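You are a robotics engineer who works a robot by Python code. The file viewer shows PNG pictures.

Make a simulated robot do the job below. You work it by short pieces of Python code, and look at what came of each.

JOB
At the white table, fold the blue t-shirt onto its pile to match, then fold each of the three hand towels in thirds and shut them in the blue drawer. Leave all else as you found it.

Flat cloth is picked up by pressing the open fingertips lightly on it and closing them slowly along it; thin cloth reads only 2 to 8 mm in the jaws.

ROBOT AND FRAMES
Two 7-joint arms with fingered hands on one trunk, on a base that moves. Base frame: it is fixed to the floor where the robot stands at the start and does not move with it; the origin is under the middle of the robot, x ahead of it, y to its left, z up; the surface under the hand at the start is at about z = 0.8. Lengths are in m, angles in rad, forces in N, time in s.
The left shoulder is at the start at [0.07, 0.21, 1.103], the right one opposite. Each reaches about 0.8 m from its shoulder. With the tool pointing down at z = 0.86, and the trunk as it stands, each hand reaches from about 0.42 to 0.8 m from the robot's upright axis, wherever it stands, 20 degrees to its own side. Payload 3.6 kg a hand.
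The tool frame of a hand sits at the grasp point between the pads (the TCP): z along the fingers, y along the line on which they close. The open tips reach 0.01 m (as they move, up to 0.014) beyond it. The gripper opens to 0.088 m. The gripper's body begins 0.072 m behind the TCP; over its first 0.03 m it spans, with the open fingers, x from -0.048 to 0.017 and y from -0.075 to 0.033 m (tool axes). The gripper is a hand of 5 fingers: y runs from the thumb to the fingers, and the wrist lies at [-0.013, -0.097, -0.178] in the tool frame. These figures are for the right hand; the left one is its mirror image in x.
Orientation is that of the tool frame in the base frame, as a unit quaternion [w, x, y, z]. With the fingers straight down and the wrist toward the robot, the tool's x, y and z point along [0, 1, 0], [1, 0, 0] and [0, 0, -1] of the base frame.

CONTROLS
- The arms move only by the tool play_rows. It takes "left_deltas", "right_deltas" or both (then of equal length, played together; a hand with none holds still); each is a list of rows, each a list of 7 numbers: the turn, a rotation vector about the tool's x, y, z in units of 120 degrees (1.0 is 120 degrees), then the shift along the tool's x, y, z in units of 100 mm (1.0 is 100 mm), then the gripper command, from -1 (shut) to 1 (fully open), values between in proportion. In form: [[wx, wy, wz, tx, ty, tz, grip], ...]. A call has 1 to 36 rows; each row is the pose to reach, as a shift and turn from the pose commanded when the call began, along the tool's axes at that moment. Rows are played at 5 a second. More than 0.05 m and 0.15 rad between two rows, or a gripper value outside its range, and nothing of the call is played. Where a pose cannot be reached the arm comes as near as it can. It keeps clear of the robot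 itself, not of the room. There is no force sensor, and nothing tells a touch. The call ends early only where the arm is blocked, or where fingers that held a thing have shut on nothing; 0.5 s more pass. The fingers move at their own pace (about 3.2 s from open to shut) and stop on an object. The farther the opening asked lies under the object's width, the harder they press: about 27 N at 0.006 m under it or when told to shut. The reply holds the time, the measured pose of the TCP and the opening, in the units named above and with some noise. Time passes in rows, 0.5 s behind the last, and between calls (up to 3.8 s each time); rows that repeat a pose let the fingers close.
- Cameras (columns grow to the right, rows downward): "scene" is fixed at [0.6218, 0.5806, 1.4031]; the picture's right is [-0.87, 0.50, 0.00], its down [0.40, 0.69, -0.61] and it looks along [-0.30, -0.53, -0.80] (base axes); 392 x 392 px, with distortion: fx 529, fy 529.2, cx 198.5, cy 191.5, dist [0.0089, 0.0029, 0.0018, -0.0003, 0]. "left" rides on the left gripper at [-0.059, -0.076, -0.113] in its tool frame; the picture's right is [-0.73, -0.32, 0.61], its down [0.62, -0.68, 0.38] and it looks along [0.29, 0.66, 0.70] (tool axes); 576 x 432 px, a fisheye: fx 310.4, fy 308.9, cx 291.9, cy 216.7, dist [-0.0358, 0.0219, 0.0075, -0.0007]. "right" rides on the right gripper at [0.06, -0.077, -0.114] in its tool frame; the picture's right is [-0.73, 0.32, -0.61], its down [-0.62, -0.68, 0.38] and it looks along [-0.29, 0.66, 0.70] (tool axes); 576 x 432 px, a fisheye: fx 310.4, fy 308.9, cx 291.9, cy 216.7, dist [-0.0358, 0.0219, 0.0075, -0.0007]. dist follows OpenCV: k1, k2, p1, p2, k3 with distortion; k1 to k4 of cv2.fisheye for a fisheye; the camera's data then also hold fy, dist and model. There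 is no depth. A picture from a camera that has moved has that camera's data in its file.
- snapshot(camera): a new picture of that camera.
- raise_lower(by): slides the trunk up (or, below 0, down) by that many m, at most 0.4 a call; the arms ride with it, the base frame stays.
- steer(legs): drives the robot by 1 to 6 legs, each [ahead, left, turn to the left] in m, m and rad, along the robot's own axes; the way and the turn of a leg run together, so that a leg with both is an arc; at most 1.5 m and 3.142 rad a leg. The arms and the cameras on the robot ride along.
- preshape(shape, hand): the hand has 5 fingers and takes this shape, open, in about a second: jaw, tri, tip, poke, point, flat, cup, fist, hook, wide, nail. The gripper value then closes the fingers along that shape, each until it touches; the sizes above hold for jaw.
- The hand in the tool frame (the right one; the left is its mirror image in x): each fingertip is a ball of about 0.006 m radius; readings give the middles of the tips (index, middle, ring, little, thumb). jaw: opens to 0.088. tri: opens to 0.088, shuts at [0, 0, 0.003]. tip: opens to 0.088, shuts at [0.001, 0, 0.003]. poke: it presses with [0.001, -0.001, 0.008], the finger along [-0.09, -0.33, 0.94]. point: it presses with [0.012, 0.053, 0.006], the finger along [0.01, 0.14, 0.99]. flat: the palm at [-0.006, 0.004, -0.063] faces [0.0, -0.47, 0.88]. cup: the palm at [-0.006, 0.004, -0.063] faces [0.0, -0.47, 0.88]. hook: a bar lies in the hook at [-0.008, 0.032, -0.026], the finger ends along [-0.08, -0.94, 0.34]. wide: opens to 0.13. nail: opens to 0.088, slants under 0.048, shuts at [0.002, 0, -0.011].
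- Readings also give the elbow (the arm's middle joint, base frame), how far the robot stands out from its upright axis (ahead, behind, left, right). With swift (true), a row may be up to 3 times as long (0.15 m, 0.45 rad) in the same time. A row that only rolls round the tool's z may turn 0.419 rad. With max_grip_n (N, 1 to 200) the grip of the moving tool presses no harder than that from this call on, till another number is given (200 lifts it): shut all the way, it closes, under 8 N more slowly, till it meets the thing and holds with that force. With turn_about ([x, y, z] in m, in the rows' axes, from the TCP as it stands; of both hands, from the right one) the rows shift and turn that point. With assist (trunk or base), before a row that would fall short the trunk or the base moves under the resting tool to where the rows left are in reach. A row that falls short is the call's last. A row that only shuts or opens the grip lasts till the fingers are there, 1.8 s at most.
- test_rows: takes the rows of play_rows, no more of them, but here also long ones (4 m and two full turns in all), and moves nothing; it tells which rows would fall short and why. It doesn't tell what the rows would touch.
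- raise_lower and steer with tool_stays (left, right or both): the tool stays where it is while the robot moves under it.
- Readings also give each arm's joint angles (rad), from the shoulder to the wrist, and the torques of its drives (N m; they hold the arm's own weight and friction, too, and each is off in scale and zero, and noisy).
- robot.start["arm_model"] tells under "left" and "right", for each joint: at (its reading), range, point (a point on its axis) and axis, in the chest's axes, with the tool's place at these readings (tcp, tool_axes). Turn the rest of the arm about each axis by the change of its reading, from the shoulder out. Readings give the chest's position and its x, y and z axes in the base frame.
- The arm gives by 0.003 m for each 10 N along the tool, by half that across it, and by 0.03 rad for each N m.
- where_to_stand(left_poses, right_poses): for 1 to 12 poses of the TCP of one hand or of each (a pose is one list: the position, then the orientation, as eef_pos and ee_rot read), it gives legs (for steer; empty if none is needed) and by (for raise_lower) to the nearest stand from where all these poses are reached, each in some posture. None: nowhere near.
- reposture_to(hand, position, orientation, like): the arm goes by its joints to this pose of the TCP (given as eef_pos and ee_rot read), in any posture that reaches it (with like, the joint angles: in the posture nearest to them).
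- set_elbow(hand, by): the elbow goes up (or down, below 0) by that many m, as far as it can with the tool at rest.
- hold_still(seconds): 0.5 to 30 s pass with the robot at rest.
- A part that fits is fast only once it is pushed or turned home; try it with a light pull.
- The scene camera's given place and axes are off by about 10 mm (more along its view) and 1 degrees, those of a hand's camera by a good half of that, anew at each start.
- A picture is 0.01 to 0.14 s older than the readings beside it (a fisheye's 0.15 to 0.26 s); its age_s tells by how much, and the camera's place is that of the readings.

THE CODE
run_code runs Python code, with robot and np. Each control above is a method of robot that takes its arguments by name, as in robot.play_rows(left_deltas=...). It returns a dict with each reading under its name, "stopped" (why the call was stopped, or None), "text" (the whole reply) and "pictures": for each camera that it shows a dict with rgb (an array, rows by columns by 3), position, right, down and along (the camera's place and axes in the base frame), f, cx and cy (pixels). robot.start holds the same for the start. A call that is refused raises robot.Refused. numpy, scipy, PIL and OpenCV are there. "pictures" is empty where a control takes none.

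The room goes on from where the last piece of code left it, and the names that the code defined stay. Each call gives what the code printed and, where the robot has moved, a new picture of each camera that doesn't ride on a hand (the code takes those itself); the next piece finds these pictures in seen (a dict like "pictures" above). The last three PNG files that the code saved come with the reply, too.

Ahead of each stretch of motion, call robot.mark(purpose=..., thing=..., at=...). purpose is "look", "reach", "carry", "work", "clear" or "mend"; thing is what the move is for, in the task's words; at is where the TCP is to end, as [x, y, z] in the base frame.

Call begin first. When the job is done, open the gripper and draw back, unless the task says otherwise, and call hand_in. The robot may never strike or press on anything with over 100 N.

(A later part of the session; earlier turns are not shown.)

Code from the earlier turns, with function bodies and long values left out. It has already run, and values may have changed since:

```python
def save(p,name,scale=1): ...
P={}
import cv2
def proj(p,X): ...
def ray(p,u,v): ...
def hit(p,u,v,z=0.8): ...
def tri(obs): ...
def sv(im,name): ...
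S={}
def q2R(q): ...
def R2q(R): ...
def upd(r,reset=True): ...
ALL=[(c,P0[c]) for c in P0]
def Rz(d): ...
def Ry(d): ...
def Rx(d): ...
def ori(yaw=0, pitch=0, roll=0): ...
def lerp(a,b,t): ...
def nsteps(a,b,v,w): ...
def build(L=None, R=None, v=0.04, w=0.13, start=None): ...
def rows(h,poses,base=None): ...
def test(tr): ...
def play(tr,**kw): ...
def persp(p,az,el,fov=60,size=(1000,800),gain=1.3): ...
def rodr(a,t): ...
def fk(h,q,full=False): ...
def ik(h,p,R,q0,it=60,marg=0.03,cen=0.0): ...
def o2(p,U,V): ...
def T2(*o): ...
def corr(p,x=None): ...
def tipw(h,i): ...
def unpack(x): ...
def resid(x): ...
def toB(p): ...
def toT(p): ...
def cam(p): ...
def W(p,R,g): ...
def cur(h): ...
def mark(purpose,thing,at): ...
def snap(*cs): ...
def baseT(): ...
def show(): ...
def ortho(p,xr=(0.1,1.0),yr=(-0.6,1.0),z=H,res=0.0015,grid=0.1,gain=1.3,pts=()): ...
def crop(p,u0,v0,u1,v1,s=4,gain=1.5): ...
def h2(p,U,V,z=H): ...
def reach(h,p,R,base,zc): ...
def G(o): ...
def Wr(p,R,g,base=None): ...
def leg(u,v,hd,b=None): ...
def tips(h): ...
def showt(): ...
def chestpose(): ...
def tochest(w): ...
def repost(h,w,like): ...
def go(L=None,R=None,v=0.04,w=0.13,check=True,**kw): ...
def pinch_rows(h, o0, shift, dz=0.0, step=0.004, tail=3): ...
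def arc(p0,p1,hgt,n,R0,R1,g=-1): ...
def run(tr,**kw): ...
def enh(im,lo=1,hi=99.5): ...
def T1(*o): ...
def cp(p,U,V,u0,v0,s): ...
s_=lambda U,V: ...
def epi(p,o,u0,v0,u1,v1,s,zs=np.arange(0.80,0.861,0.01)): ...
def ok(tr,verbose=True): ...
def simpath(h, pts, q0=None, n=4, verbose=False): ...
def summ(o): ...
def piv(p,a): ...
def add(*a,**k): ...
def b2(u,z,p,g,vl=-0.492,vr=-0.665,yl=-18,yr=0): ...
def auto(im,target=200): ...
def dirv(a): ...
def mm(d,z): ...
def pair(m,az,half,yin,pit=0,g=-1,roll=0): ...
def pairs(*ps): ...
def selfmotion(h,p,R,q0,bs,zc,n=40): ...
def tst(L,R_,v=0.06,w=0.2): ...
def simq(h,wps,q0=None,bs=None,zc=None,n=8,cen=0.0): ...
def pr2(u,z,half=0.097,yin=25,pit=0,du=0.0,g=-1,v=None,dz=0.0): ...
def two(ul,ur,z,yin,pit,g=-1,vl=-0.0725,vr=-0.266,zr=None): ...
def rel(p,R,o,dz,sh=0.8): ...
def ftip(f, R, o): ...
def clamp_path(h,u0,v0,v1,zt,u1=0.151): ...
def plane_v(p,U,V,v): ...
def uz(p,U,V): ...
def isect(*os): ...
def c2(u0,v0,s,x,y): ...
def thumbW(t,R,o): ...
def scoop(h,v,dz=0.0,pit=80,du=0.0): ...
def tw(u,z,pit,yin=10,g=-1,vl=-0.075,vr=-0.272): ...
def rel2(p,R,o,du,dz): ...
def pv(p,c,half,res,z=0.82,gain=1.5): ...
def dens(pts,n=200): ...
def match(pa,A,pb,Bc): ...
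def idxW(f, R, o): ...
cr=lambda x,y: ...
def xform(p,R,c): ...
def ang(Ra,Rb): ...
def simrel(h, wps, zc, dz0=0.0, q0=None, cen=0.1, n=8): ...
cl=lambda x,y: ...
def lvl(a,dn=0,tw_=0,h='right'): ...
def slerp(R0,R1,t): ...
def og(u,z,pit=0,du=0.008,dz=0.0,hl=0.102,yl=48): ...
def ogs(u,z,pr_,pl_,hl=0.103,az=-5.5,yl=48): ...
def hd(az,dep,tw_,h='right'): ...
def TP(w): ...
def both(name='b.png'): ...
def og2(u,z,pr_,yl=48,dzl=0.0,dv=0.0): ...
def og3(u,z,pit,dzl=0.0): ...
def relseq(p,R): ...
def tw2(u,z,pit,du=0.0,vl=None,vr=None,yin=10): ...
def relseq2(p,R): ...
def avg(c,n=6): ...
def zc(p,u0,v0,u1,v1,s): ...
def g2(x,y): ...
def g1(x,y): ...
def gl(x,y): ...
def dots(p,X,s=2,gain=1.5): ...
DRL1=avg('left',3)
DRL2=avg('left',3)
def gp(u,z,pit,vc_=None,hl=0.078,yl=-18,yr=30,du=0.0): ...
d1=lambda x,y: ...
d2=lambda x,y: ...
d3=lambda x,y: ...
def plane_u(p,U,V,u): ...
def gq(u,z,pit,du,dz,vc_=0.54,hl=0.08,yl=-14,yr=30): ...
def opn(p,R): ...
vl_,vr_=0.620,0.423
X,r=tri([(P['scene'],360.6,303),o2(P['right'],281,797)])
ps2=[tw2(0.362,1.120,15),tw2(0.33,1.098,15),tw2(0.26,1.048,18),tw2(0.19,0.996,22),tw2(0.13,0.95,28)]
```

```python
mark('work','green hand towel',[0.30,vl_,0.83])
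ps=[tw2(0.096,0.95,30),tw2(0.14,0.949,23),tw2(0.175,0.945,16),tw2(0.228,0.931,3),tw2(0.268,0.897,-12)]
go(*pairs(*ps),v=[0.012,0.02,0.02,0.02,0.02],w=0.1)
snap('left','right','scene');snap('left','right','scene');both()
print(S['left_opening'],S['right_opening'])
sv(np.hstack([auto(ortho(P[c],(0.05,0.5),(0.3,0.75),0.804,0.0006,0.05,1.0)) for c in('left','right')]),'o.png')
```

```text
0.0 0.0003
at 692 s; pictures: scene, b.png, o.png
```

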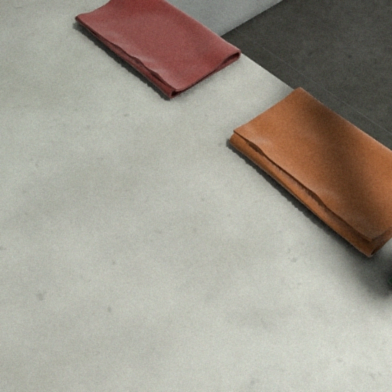

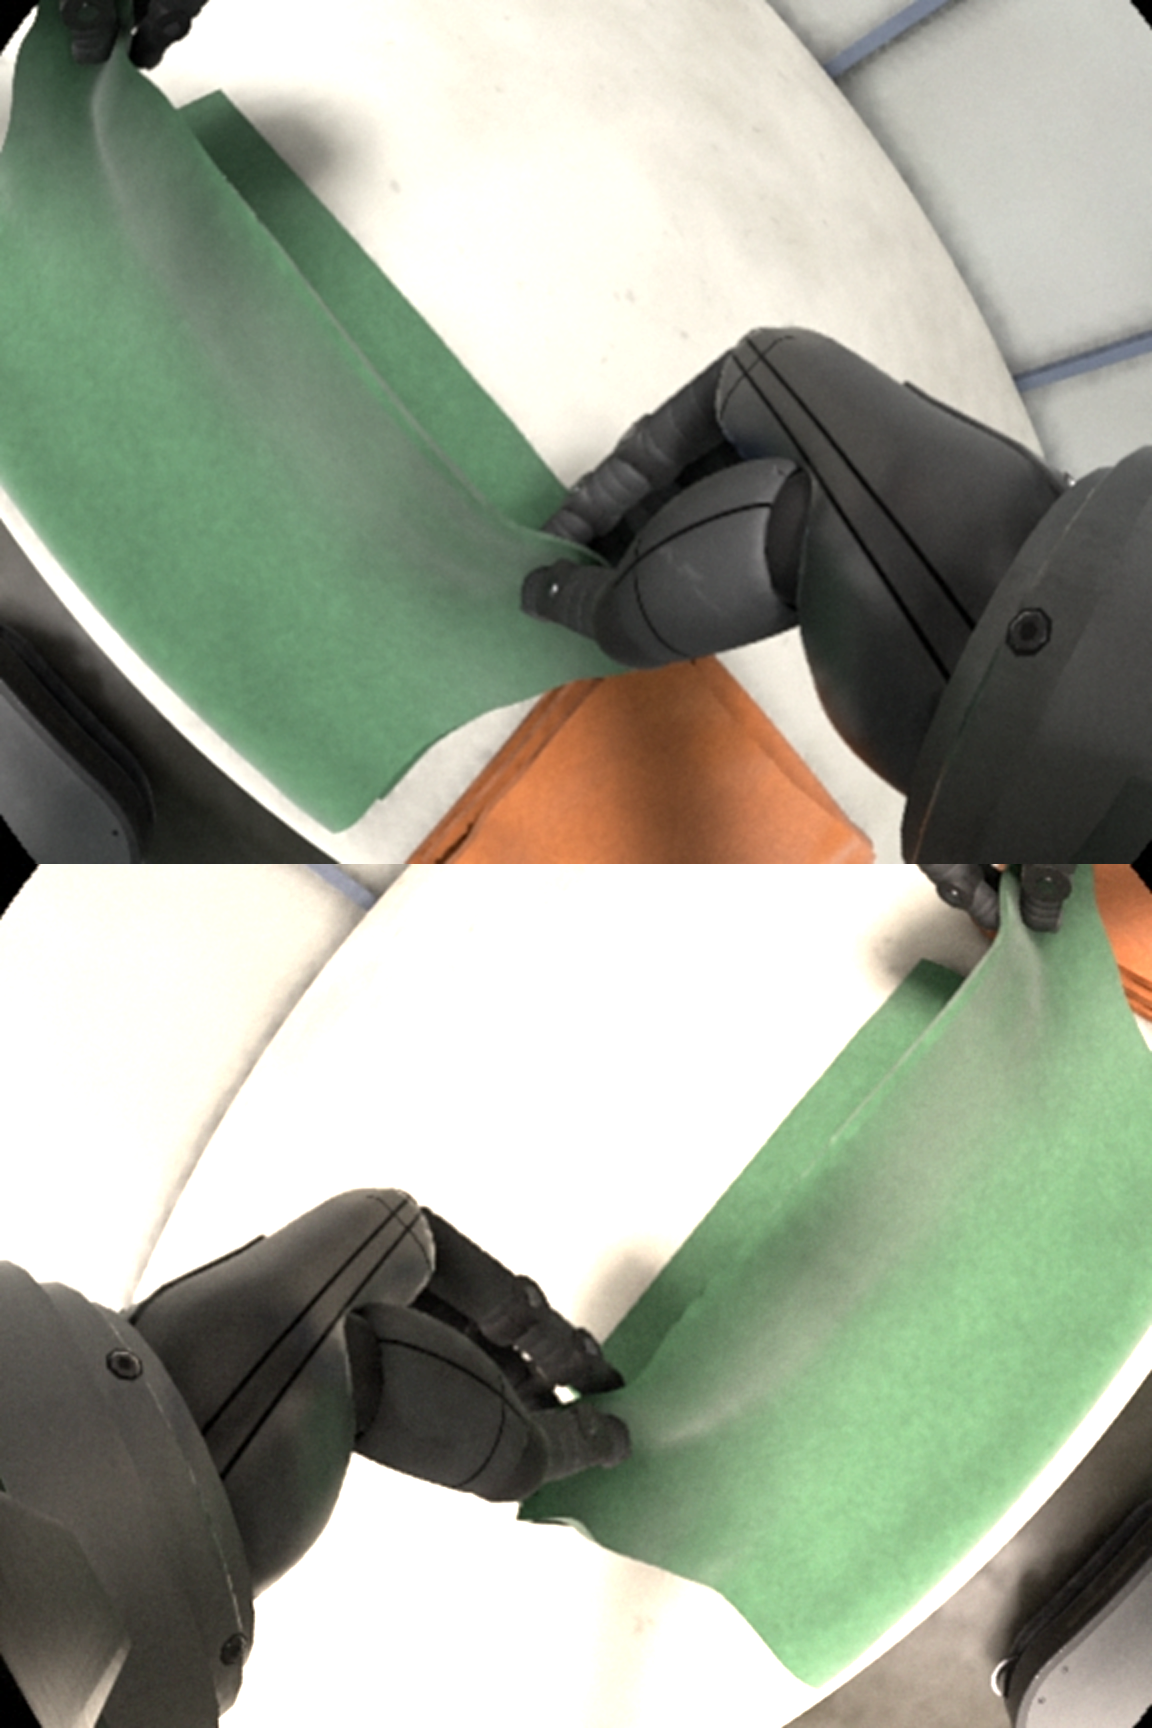

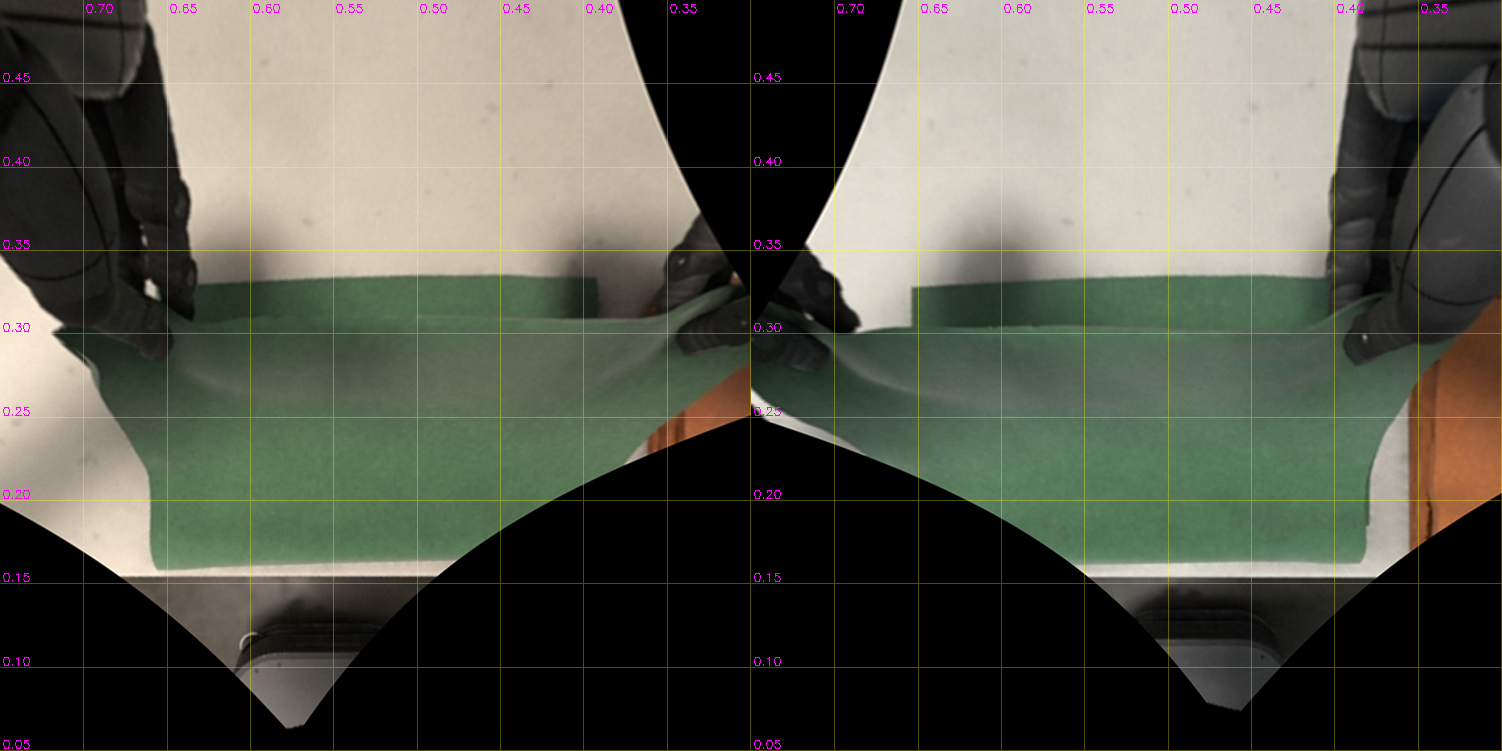

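```python
ps=[tw2(0.293,0.856,-20,du=-0.004),tw2(0.302,0.830,-20,du=-0.005)]
go(*pairs(*ps),v=0.016,w=0.1)
pl,RL,_=cur('left');pr,RR,_=cur('right')
mark('clear','green hand towel',pl+[0.04,0,0.04])
sl,sr=relseq2(pl,RL),relseq2(pr,RR)
run({'left':sl[:7],'right':sr[:7]})
snap('left','right','scene');snap('left','right','scene');both()
print(S['left_opening'],S['right_opening'])
sv(np.hstack([auto(ortho(P[c],(0.05,0.5),(0.3,0.75),0.812,0.0006,0.05,1.0)) for c in('left','right')]),'o.png')
```

```text
0.049 0.0484
at 697 s; pictures: scene, b.png, o.png
```

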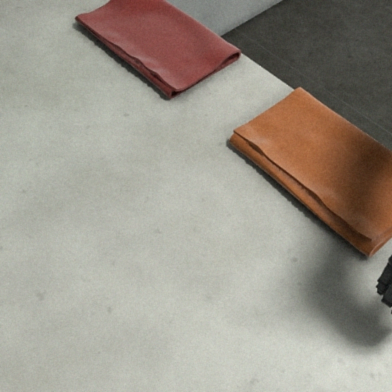

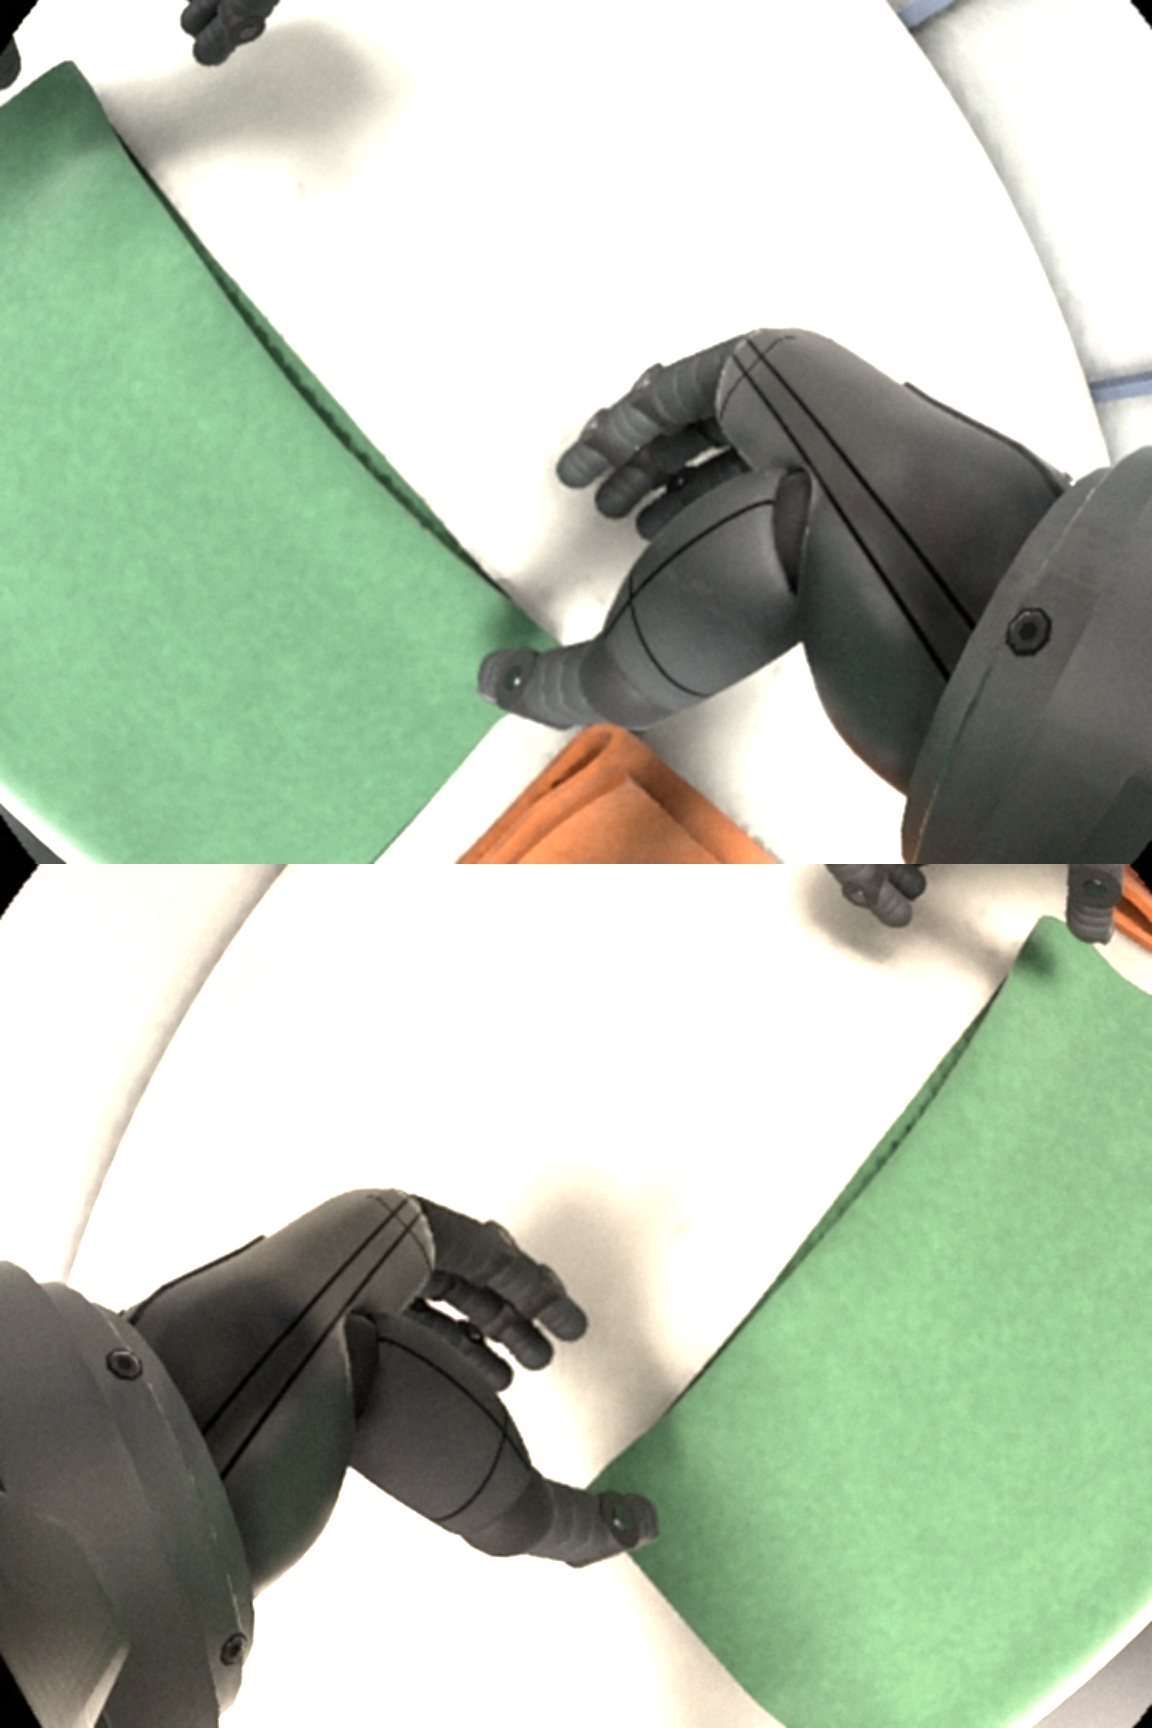

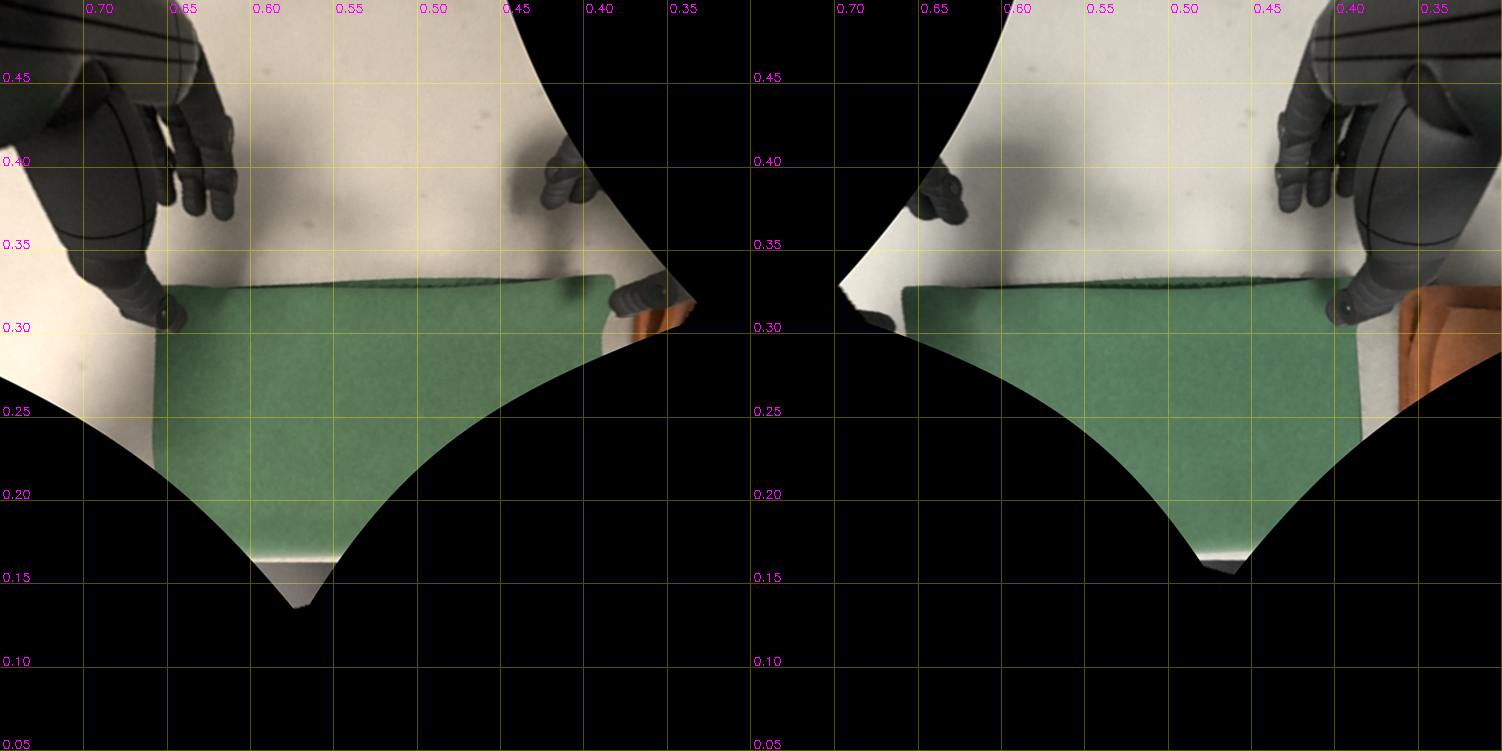

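```python
print(S['stands out'],S['trunk travel left (down, up)'],S['chest position'],S['left_elbow'],S['right_elbow'])
cand=[(i,c,cam(p)['position'].round(3)) for i,(c,p) in list(enumerate(ALL))[-70:] if c!='scene' and cam(p)['position'][2]<0.76]
print(cand)
iR=[i for i,c,p in cand if c=='right'][1];iL=[i for i,c,p in cand if c=='left'][1]
pR,pL=cam(ALL[iR][1]),cam(ALL[iL][1])
print(T2((pR,150,553),(pL,835,1700-864)))
for U,V in[(150,553),(228,440),(0,530)]: print(plane_v(pR,U,V,0.70))
for U,V in[(772,1572-864),(785,1650-864),(520,1572-864)]: print(plane_v(pL,U,V,0.70))
sv(np.vstack([auto(cv2.resize(x['rgb'],None,fx=2,fy=2,interpolation=cv2.INTER_CUBIC)) for x in (DRL1,DRL2)]),'b.png')
print(DRL1['position'],DRL2['position'])
```

```text
[0.74, 0.27, 0.29, 0.27] [-0.749, 0.191] [-0.4256, 0.4458, 1.213] [-0.119, 0.73, 1.116] [-0.033, 0.326, 1.125]
[(517, 'left', array([-0.012,  0.567,  0.751])), (518, 'right', array([-0.008,  0.449,  0.758])), (549, 'left', array([-0.017,  0.582,  0.739])), (550, 'right', array([-0.012,  0.454,  0.745])), (551, 'left', array([-0.017,  0.582,  0.739])), (552, 'right', array([-0.012,  0.454,  0.745])), (553, 'left', array([-0.008,  0.578,  0.751])), (554, 'right', array([-0.004,  0.458,  0.757])), (555, 'left', array([-0.008,  0.578,  0.751])), (556, 'right', array([-0.004,  0.458,  0.757]))]
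[0.2627 0.5884 0.6603] [0.0516 0.0516]
[0.26268252 0.58840463 0.66034788]
[0.7472 0.7    0.5974]
[0.7321 0.7    0.7719]
[0.409  0.7    0.5926]
[0.7892 0.7    0.6183]
[0.5778 0.7    0.5732]
[0.2091 0.7    0.755 ]
[-0.08314565  1.21771205  0.96269645] [-0.07286982  1.25198553  1.01430954]
at 697 s; pictures: b.png
```

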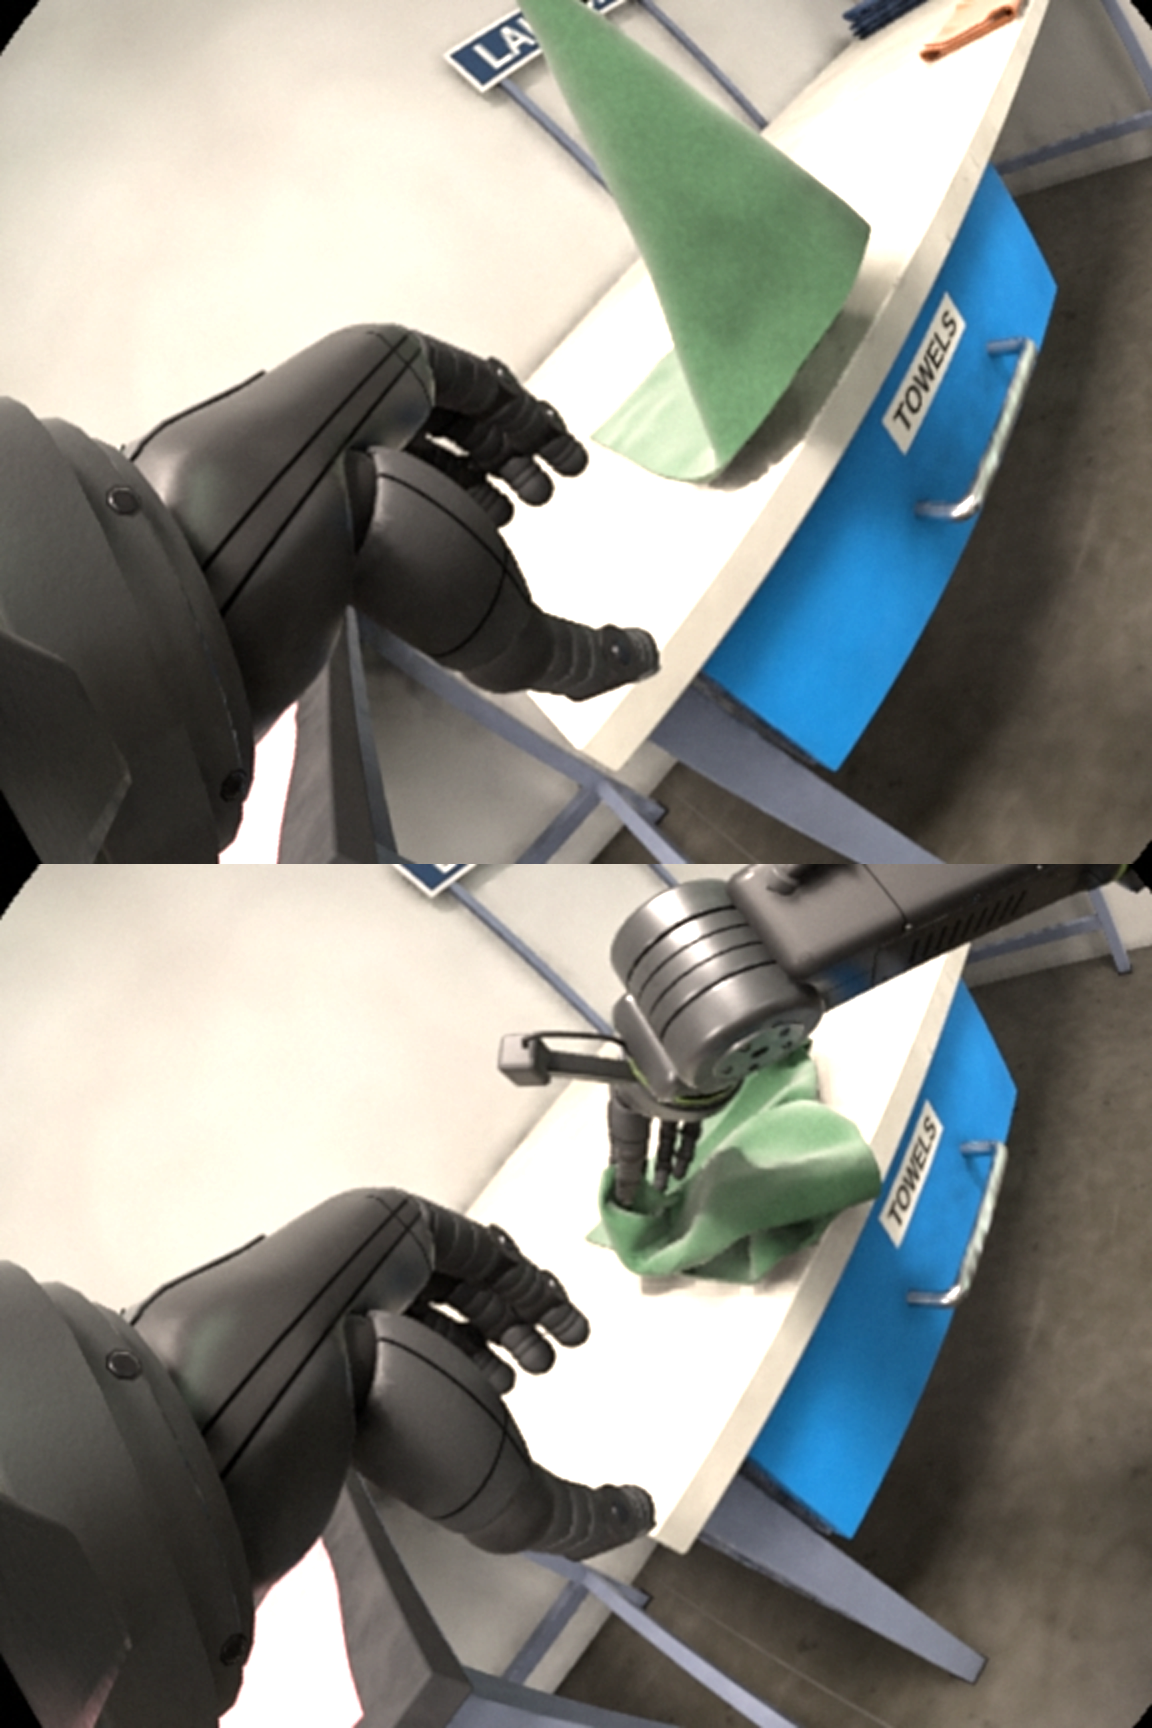

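```python
np.set_printoptions(suppress=True,linewidth=200)
q0=S['left_joint angles']
for bu in(-0.48,-0.54,-0.60):
  for zc_ in(1.21,1.12,1.04,0.96):
    b_=(bu,0.0,0)
    pts=[([bu+0.48,0.12,0.90+zc_-1.21],ori(-10,35),b_,zc_),([0.11,0.1,0.885],ori(-10,35),b_,zc_),([0.16,0.1,0.79],ori(-10,42),b_,zc_),([0.15,0.1,0.78],ori(-10,80),b_,zc_),([0.131,0.1,0.81],ori(-10,80),b_,zc_),([0.13,0.1,0.96],ori(-10,30),b_,zc_),
         ([0.08,0.1,0.80],ori(-10,10),b_,zc_),([-0.06,0.1,0.66],ori(-10,10),b_,zc_),([0.03,0.1,0.65],ori(-10,-20),b_,zc_)]
    o=simpath('left',pts,q0=q0)
    pts2=[pts[0],([0.07,0.19,0.72],ori(0,55),b_,zc_),([0.135,0.19,0.672],ori(0,55),b_,zc_),([0.0,0.19,0.672],ori(0,55),b_,zc_),([-0.12,0.19,0.672],ori(0,55),b_,zc_),([-0.2,0.19,0.672],ori(0,55),b_,zc_)]
    o2_=simpath('left',pts2,q0=q0)
    print(bu,zc_,summ(o),'| clampq',o[3][1].round(1),'el',o[3][2].round(2),'| H',summ(o2_),o2_[-1][2].round(2))
```

```text
-0.48 1.21 ok ok ok 0.021 0.013 ok ok ok ok | clampq [ 0.7  0.  -1.7  0.3 -1.6 -1.3  3. ] el [-0.22  0.19  0.97] | H ok ok 0.018 0.002 ok ok [-0.48  0.34  0.94]
-0.48 1.12 ok ok ok ok ok ok ok ok ok | clampq [ 0.6  0.3 -1.1  1.  -1.9 -1.1  2.7] el [-0.24  0.28  0.87] | H ok ok ok ok ok ok [-0.51  0.39  0.89]
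-0.48 1.04 ok ok ok ok ok ok ok ok ok | clampq [ 0.5  0.4 -1.   1.4 -1.8 -0.9  2.4] el [-0.26  0.32  0.8 ] | H ok ok ok ok ok ok [-0.52  0.42  0.85]
-0.48 0.96 ok ok ok ok ok ok ok ok ok | clampq [ 0.5  0.5 -0.9  1.6 -1.5 -0.8  2.1] el [-0.25  0.34  0.73] | H ok ok ok ok ok ok [-0.52  0.45  0.8 ]
-0.54 1.21 ok ok ok 0.053 0.046 ok ok ok ok | clampq [ 0.7  0.  -1.6  0.3 -1.6 -1.2  3. ] el [-0.27  0.19  0.98] | H ok ok 0.082 0.058 ok ok [-0.51  0.34  0.93]
-0.54 1.12 ok ok ok ok ok ok ok ok ok | clampq [ 0.8  0.1 -1.3  0.4 -1.9 -1.1  3. ] el [-0.25  0.21  0.9 ] | H ok ok ok ok ok ok [-0.54  0.39  0.88]
-0.54 1.04 ok ok ok ok ok ok ok ok ok | clampq [ 0.7  0.3 -1.   1.  -1.9 -0.9  2.6] el [-0.27  0.28  0.82] | H ok ok ok ok ok ok [-0.56  0.41  0.83]
-0.54 0.96 ok ok ok ok ok ok ok ok ok | clampq [ 0.6  0.4 -0.9  1.3 -1.7 -0.7  2.3] el [-0.28  0.3   0.74] | H ok ok ok ok ok ok [-0.57  0.43  0.77]
-0.6 1.21 ok ok 0.019 0.110 0.102 0.007 ok ok 0.070 | clampq [ 0.8 -0.  -1.4  0.2 -1.9 -1.2  3. ] el [-0.31  0.18  1.  ] | H ok 0.043 0.135 0.105 ok ok [-0.52  0.33  0.93]
-0.6 1.12 ok ok ok 0.062 0.055 ok ok ok 0.006 | clampq [ 0.9  0.1 -1.4  0.4 -1.8 -1.1  2.8] el [-0.29  0.22  0.93] | H ok ok 0.055 0.006 ok ok [-0.56  0.38  0.87]
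-0.6 1.04 ok ok ok ok ok ok ok ok ok | clampq [ 0.9  0.1 -1.2  0.5 -1.9 -1.   2.9] el [-0.28  0.21  0.86] | H ok ok ok ok ok ok [-0.59  0.4   0.81]
-0.6 0.96 ok ok ok ok ok ok ok ok ok | clampq [ 0.8  0.3 -0.9  1.  -1.8 -0.7  2.6] el [-0.3   0.27  0.77] | H ok ok ok ok ok ok [-0.6   0.41  0.74]
at 697 s; pictures: none, as the robot has not moved
```

```python
mark('reach','blue drawer handle',[0.135,0.928,0.672])
b=baseT()
L=[W([0.335,0.62,0.885],ori(-10,-15),G(0.05)),W([b[0]+0.57,b[1]+0.183,0.92],ori(0,55),G(0.05))]
R_=[W([0.335,0.425,0.885],ori(10,-15),G(0.05)),W([b[0]+0.50,b[1]-0.17,0.97],ori(10,35),G(0.075))]
go(L,R_,v=0.035,w=0.14)
snap('left','right');snap('left','right');both('g.png')
r=robot.steer(legs=[leg(-0.54,0.745,0)]);upd(r,True)
r=robot.raise_lower(by=-0.17);upd(r,True)
print(baseT(),S['chest position'],cur('left')[0],cur('right')[0])
snap('left','right');snap('left','right');both()
```

```text
(np.float64(-0.5416739126963211), np.float64(0.7519610776524662), np.float64(0.060226359208039426)) [-0.6826, 0.621, 1.043] [0.02652701 0.92992712 0.7539    ] [-0.04311911  0.57650065  0.8013    ]
at 706 s; pictures: scene, g.png, b.png
```

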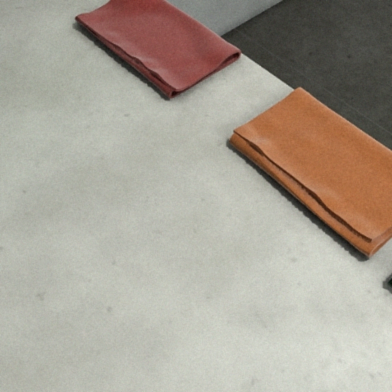

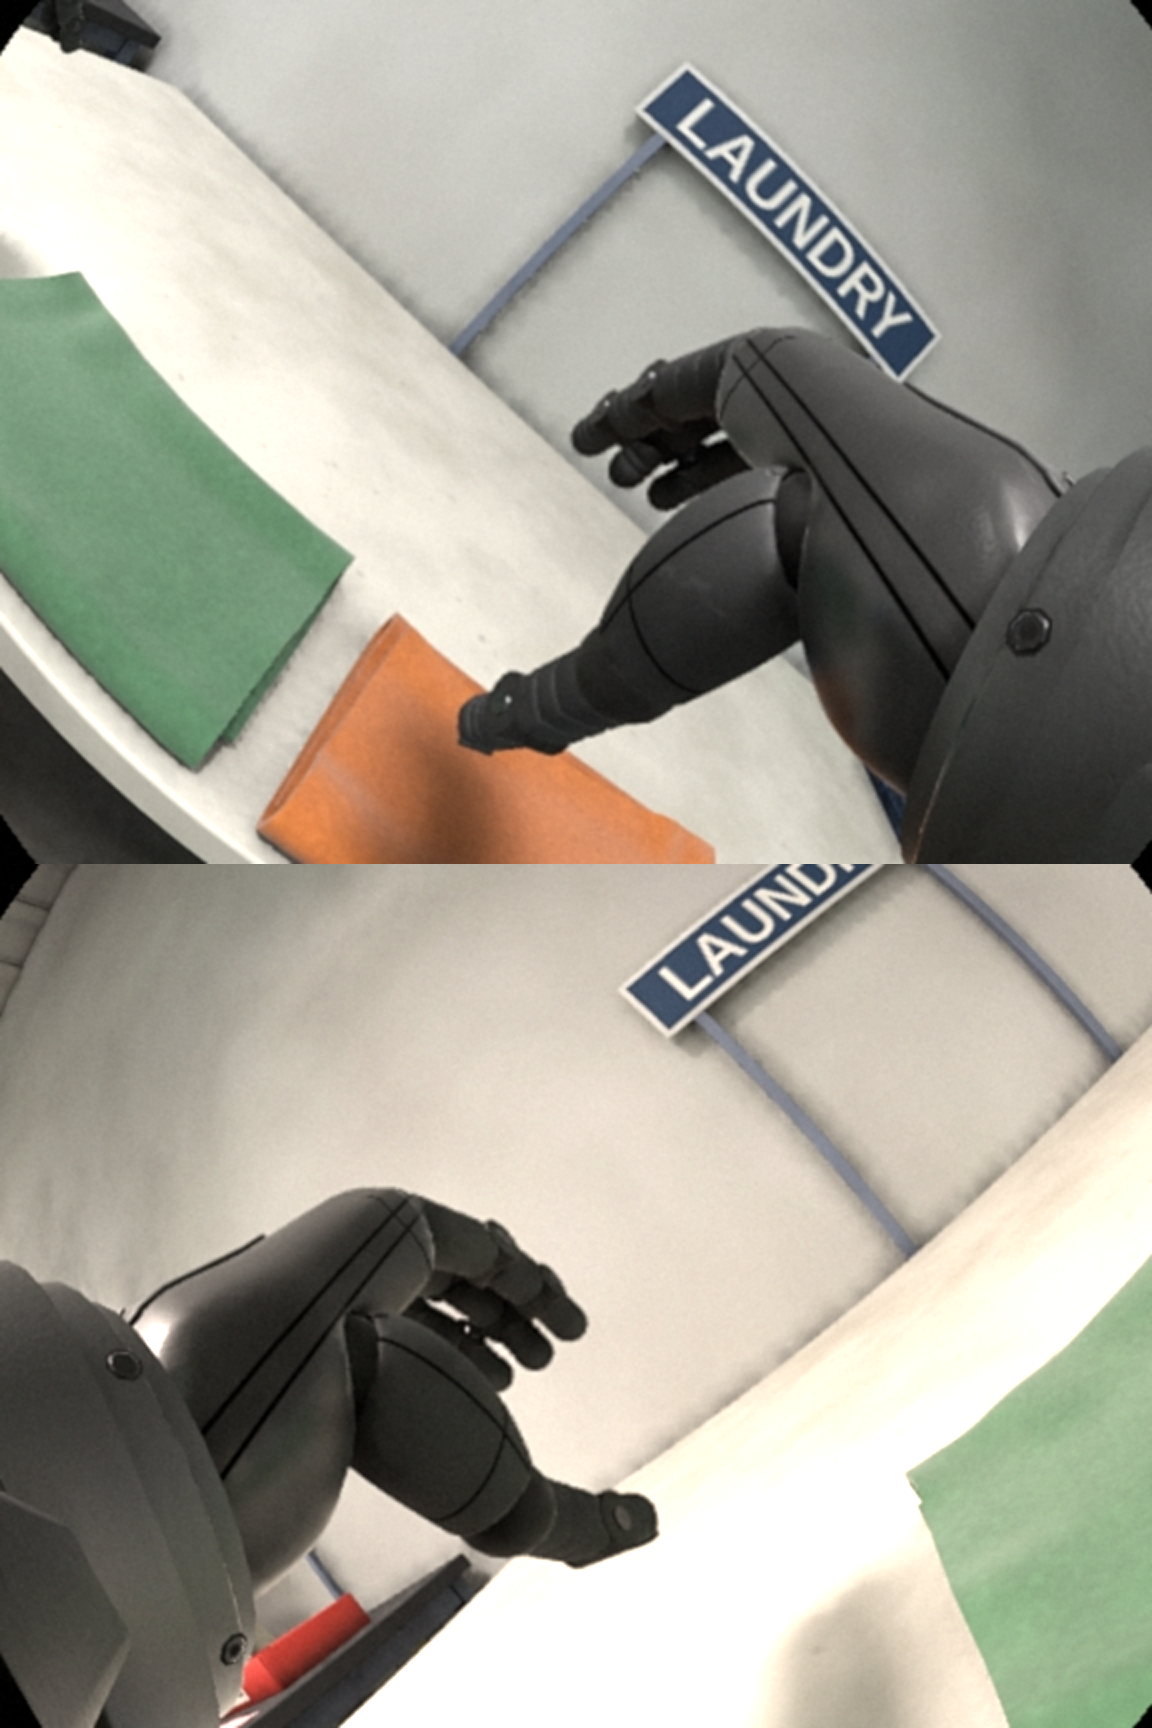

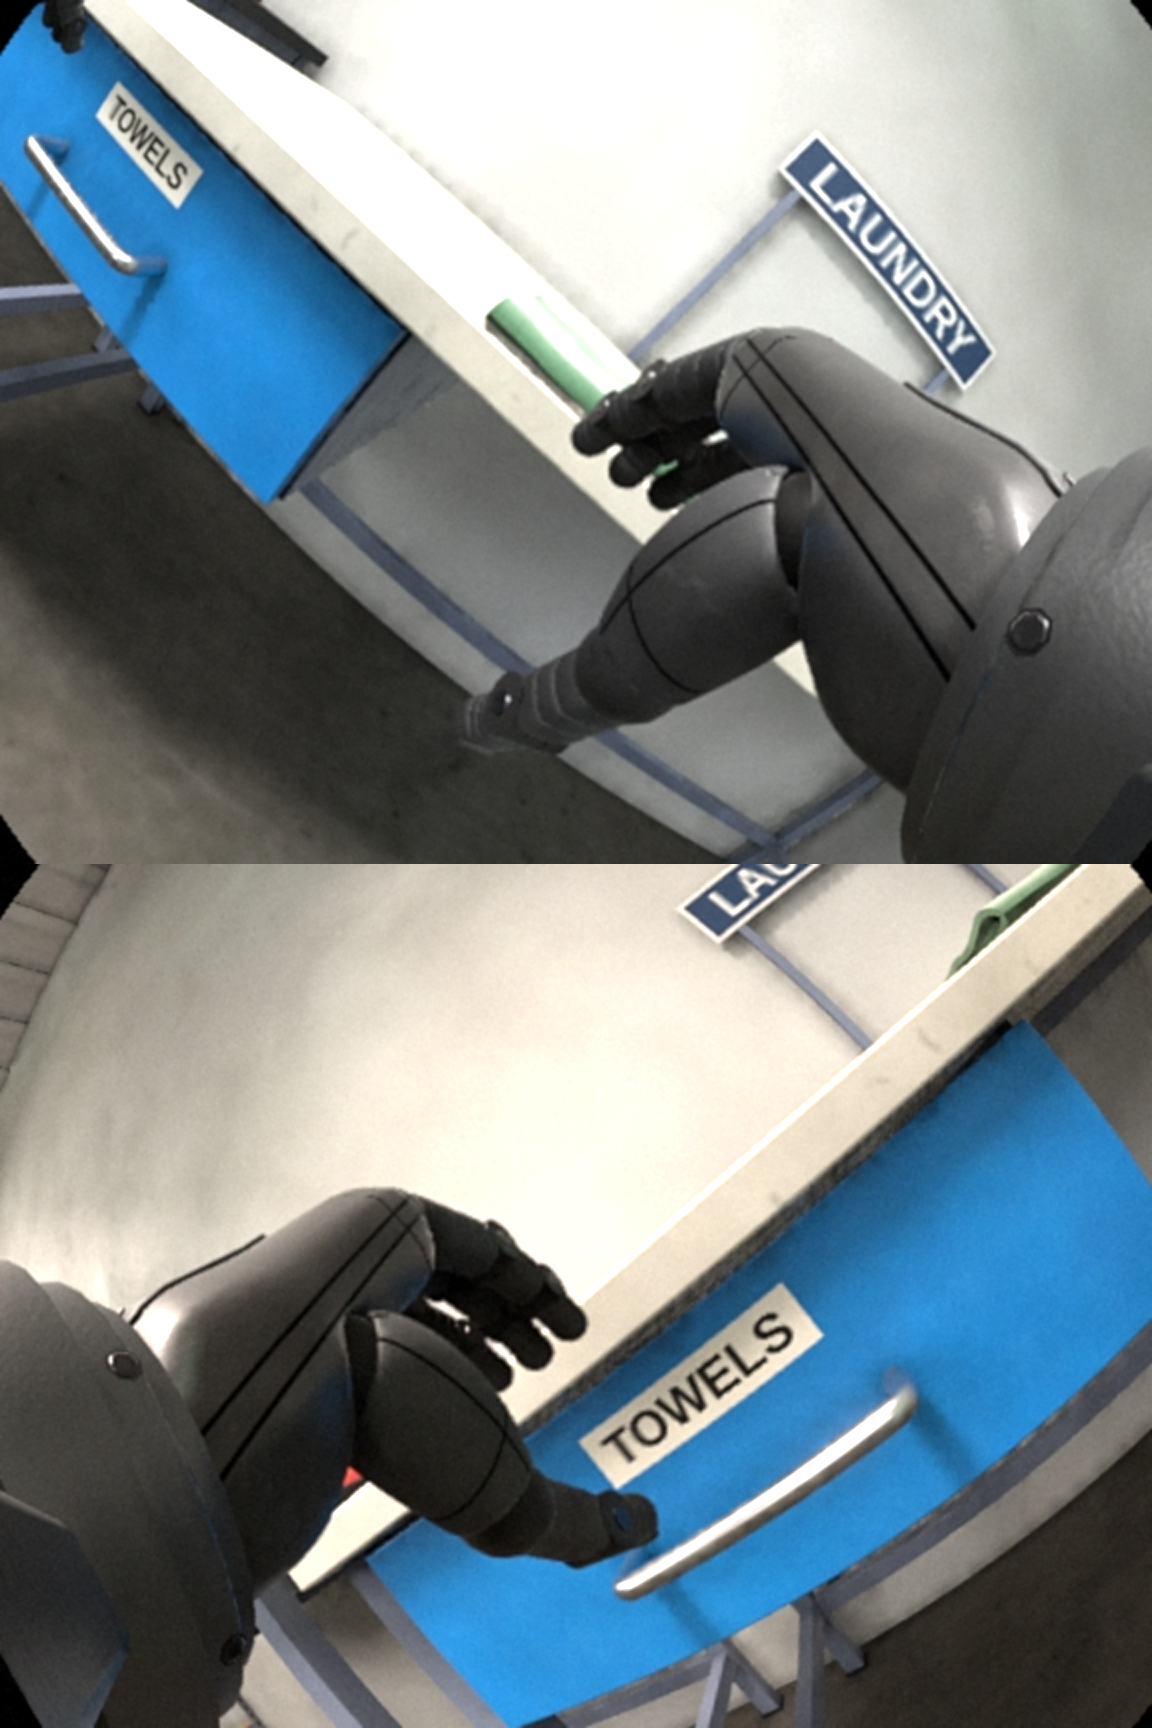

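```python
pR,pL=P['right'],P['left'];DS_R,DS_L=pR,pL
print('bar right end');T2((pR,126,264),(pL,903,1405-864))
print('bar left end');T2((pR,33,146),(pL,627,1587-864))
print('post right foot');T2((pR,160,265),(pL,896,1378-864))
print('front top right');T2((pR,401,331),(pL,1025,1020-864))
print('label');T2((pR,202,172),(pL,782,1284-864));T2((pR,178,208),(pL,823,1333-864));T2((pR,120,82),(pL,579,1440-864))
```

```text
bar right end
[0.1354 0.8638 0.6702] [0.0015 0.0015]
bar left end
[0.1331 1.0157 0.6708] [0.0023 0.0023]
post right foot
[0.1659 0.8591 0.6731] [0.0016 0.0016]
front top right
[0.1718 0.6883 0.759 ] [0.0017 0.0017]
label
[0.1683 0.875  0.7416] [0.0016 0.0016]
[0.1671 0.8739 0.7118] [0.0017 0.0017]
[0.1689 1.0034 0.7426] [0.0014 0.0014]
at 706 s; pictures: none, as the robot has not moved
```

```python
def lineV(obs):
    A=[];B=[]
    for p,U,V in obs:
        d=ray(p,(U-.5)/2,(V-.5)/2);n=np.array([d[2],-d[0]]);n/=np.linalg.norm(n);A.append(n);B.append(n@p['position'][[0,2]])
    return np.linalg.lstsq(np.array(A),np.array(B),rcond=None)[0],A
print(pR['position'],pL['position'])
print(lineV([(pR,75,203),(pL,770,1497-864)]))
X=[[0.130,v,0.672] for v in np.arange(0.87,1.011,0.02)]
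sv(np.hstack([dots(pR,X,4,1.0)[150:650,0:500],dots(pL,X,2,1.0)[364:864,500:1100]]),'o.png')
```

```text
[-0.18033559  0.61228149  0.85498786] [-0.11939754  0.86411036  0.75447941]
(array([0.11121121, 0.68117211]), [array([-0.51208412, -0.85893531]), array([-0.30294766, -0.9530072 ])])
at 706 s; pictures: o.png
```

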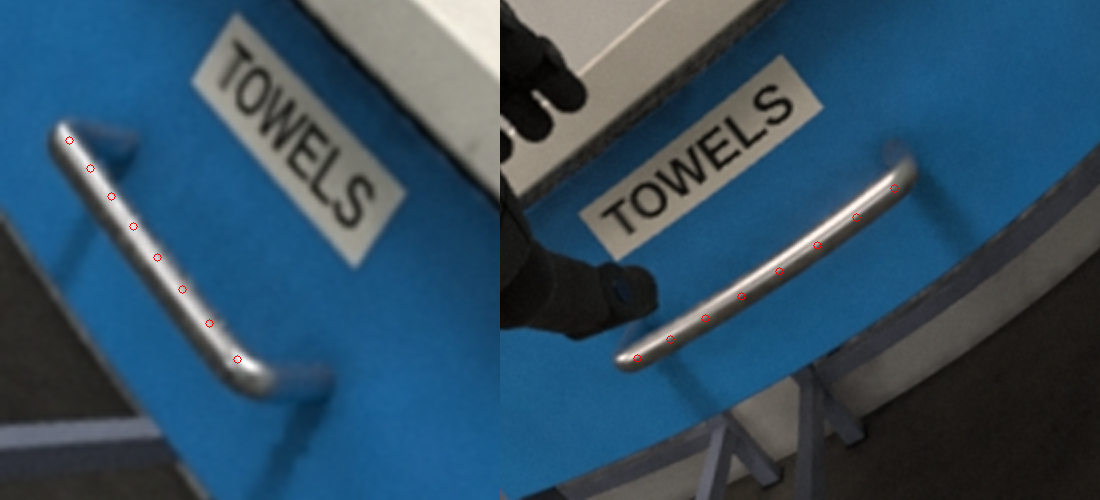

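```python
Rh=ori(0,55);hv=0.926
L=[W([0.095,hv,0.698],Rh,G(0.044)),W([0.135,hv,0.6695],Rh,G(0.040))]
go(L,None,v=[0.03,0.014],w=0.13)
snap('left','right');snap('left','right');both('g.png')
run({'left':[W([0.135,hv,0.6695],Rh,g) for g in (G(0.03),G(0.02),-1,-1)]},max_grip_n=25)
snap('left','right');snap('left','right');both()
print(S['left_opening'],tips('left').round(4),toT(S['left_eef_pos']),S['left_joint torques'])
```

```text
0.0038 [[0.1396 0.9238 0.6693]
 [0.1367 0.9356 0.6654]
 [0.1388 0.9482 0.6688]
 [0.1353 0.9615 0.6815]
 [0.1343 0.9257 0.664 ]] [0.1361053  0.92583226 0.6658    ] [14.09, 1.47, 5.38, 3.94, -0.73, -1.25, 0.27]
at 711 s; pictures: scene, g.png, b.png
```

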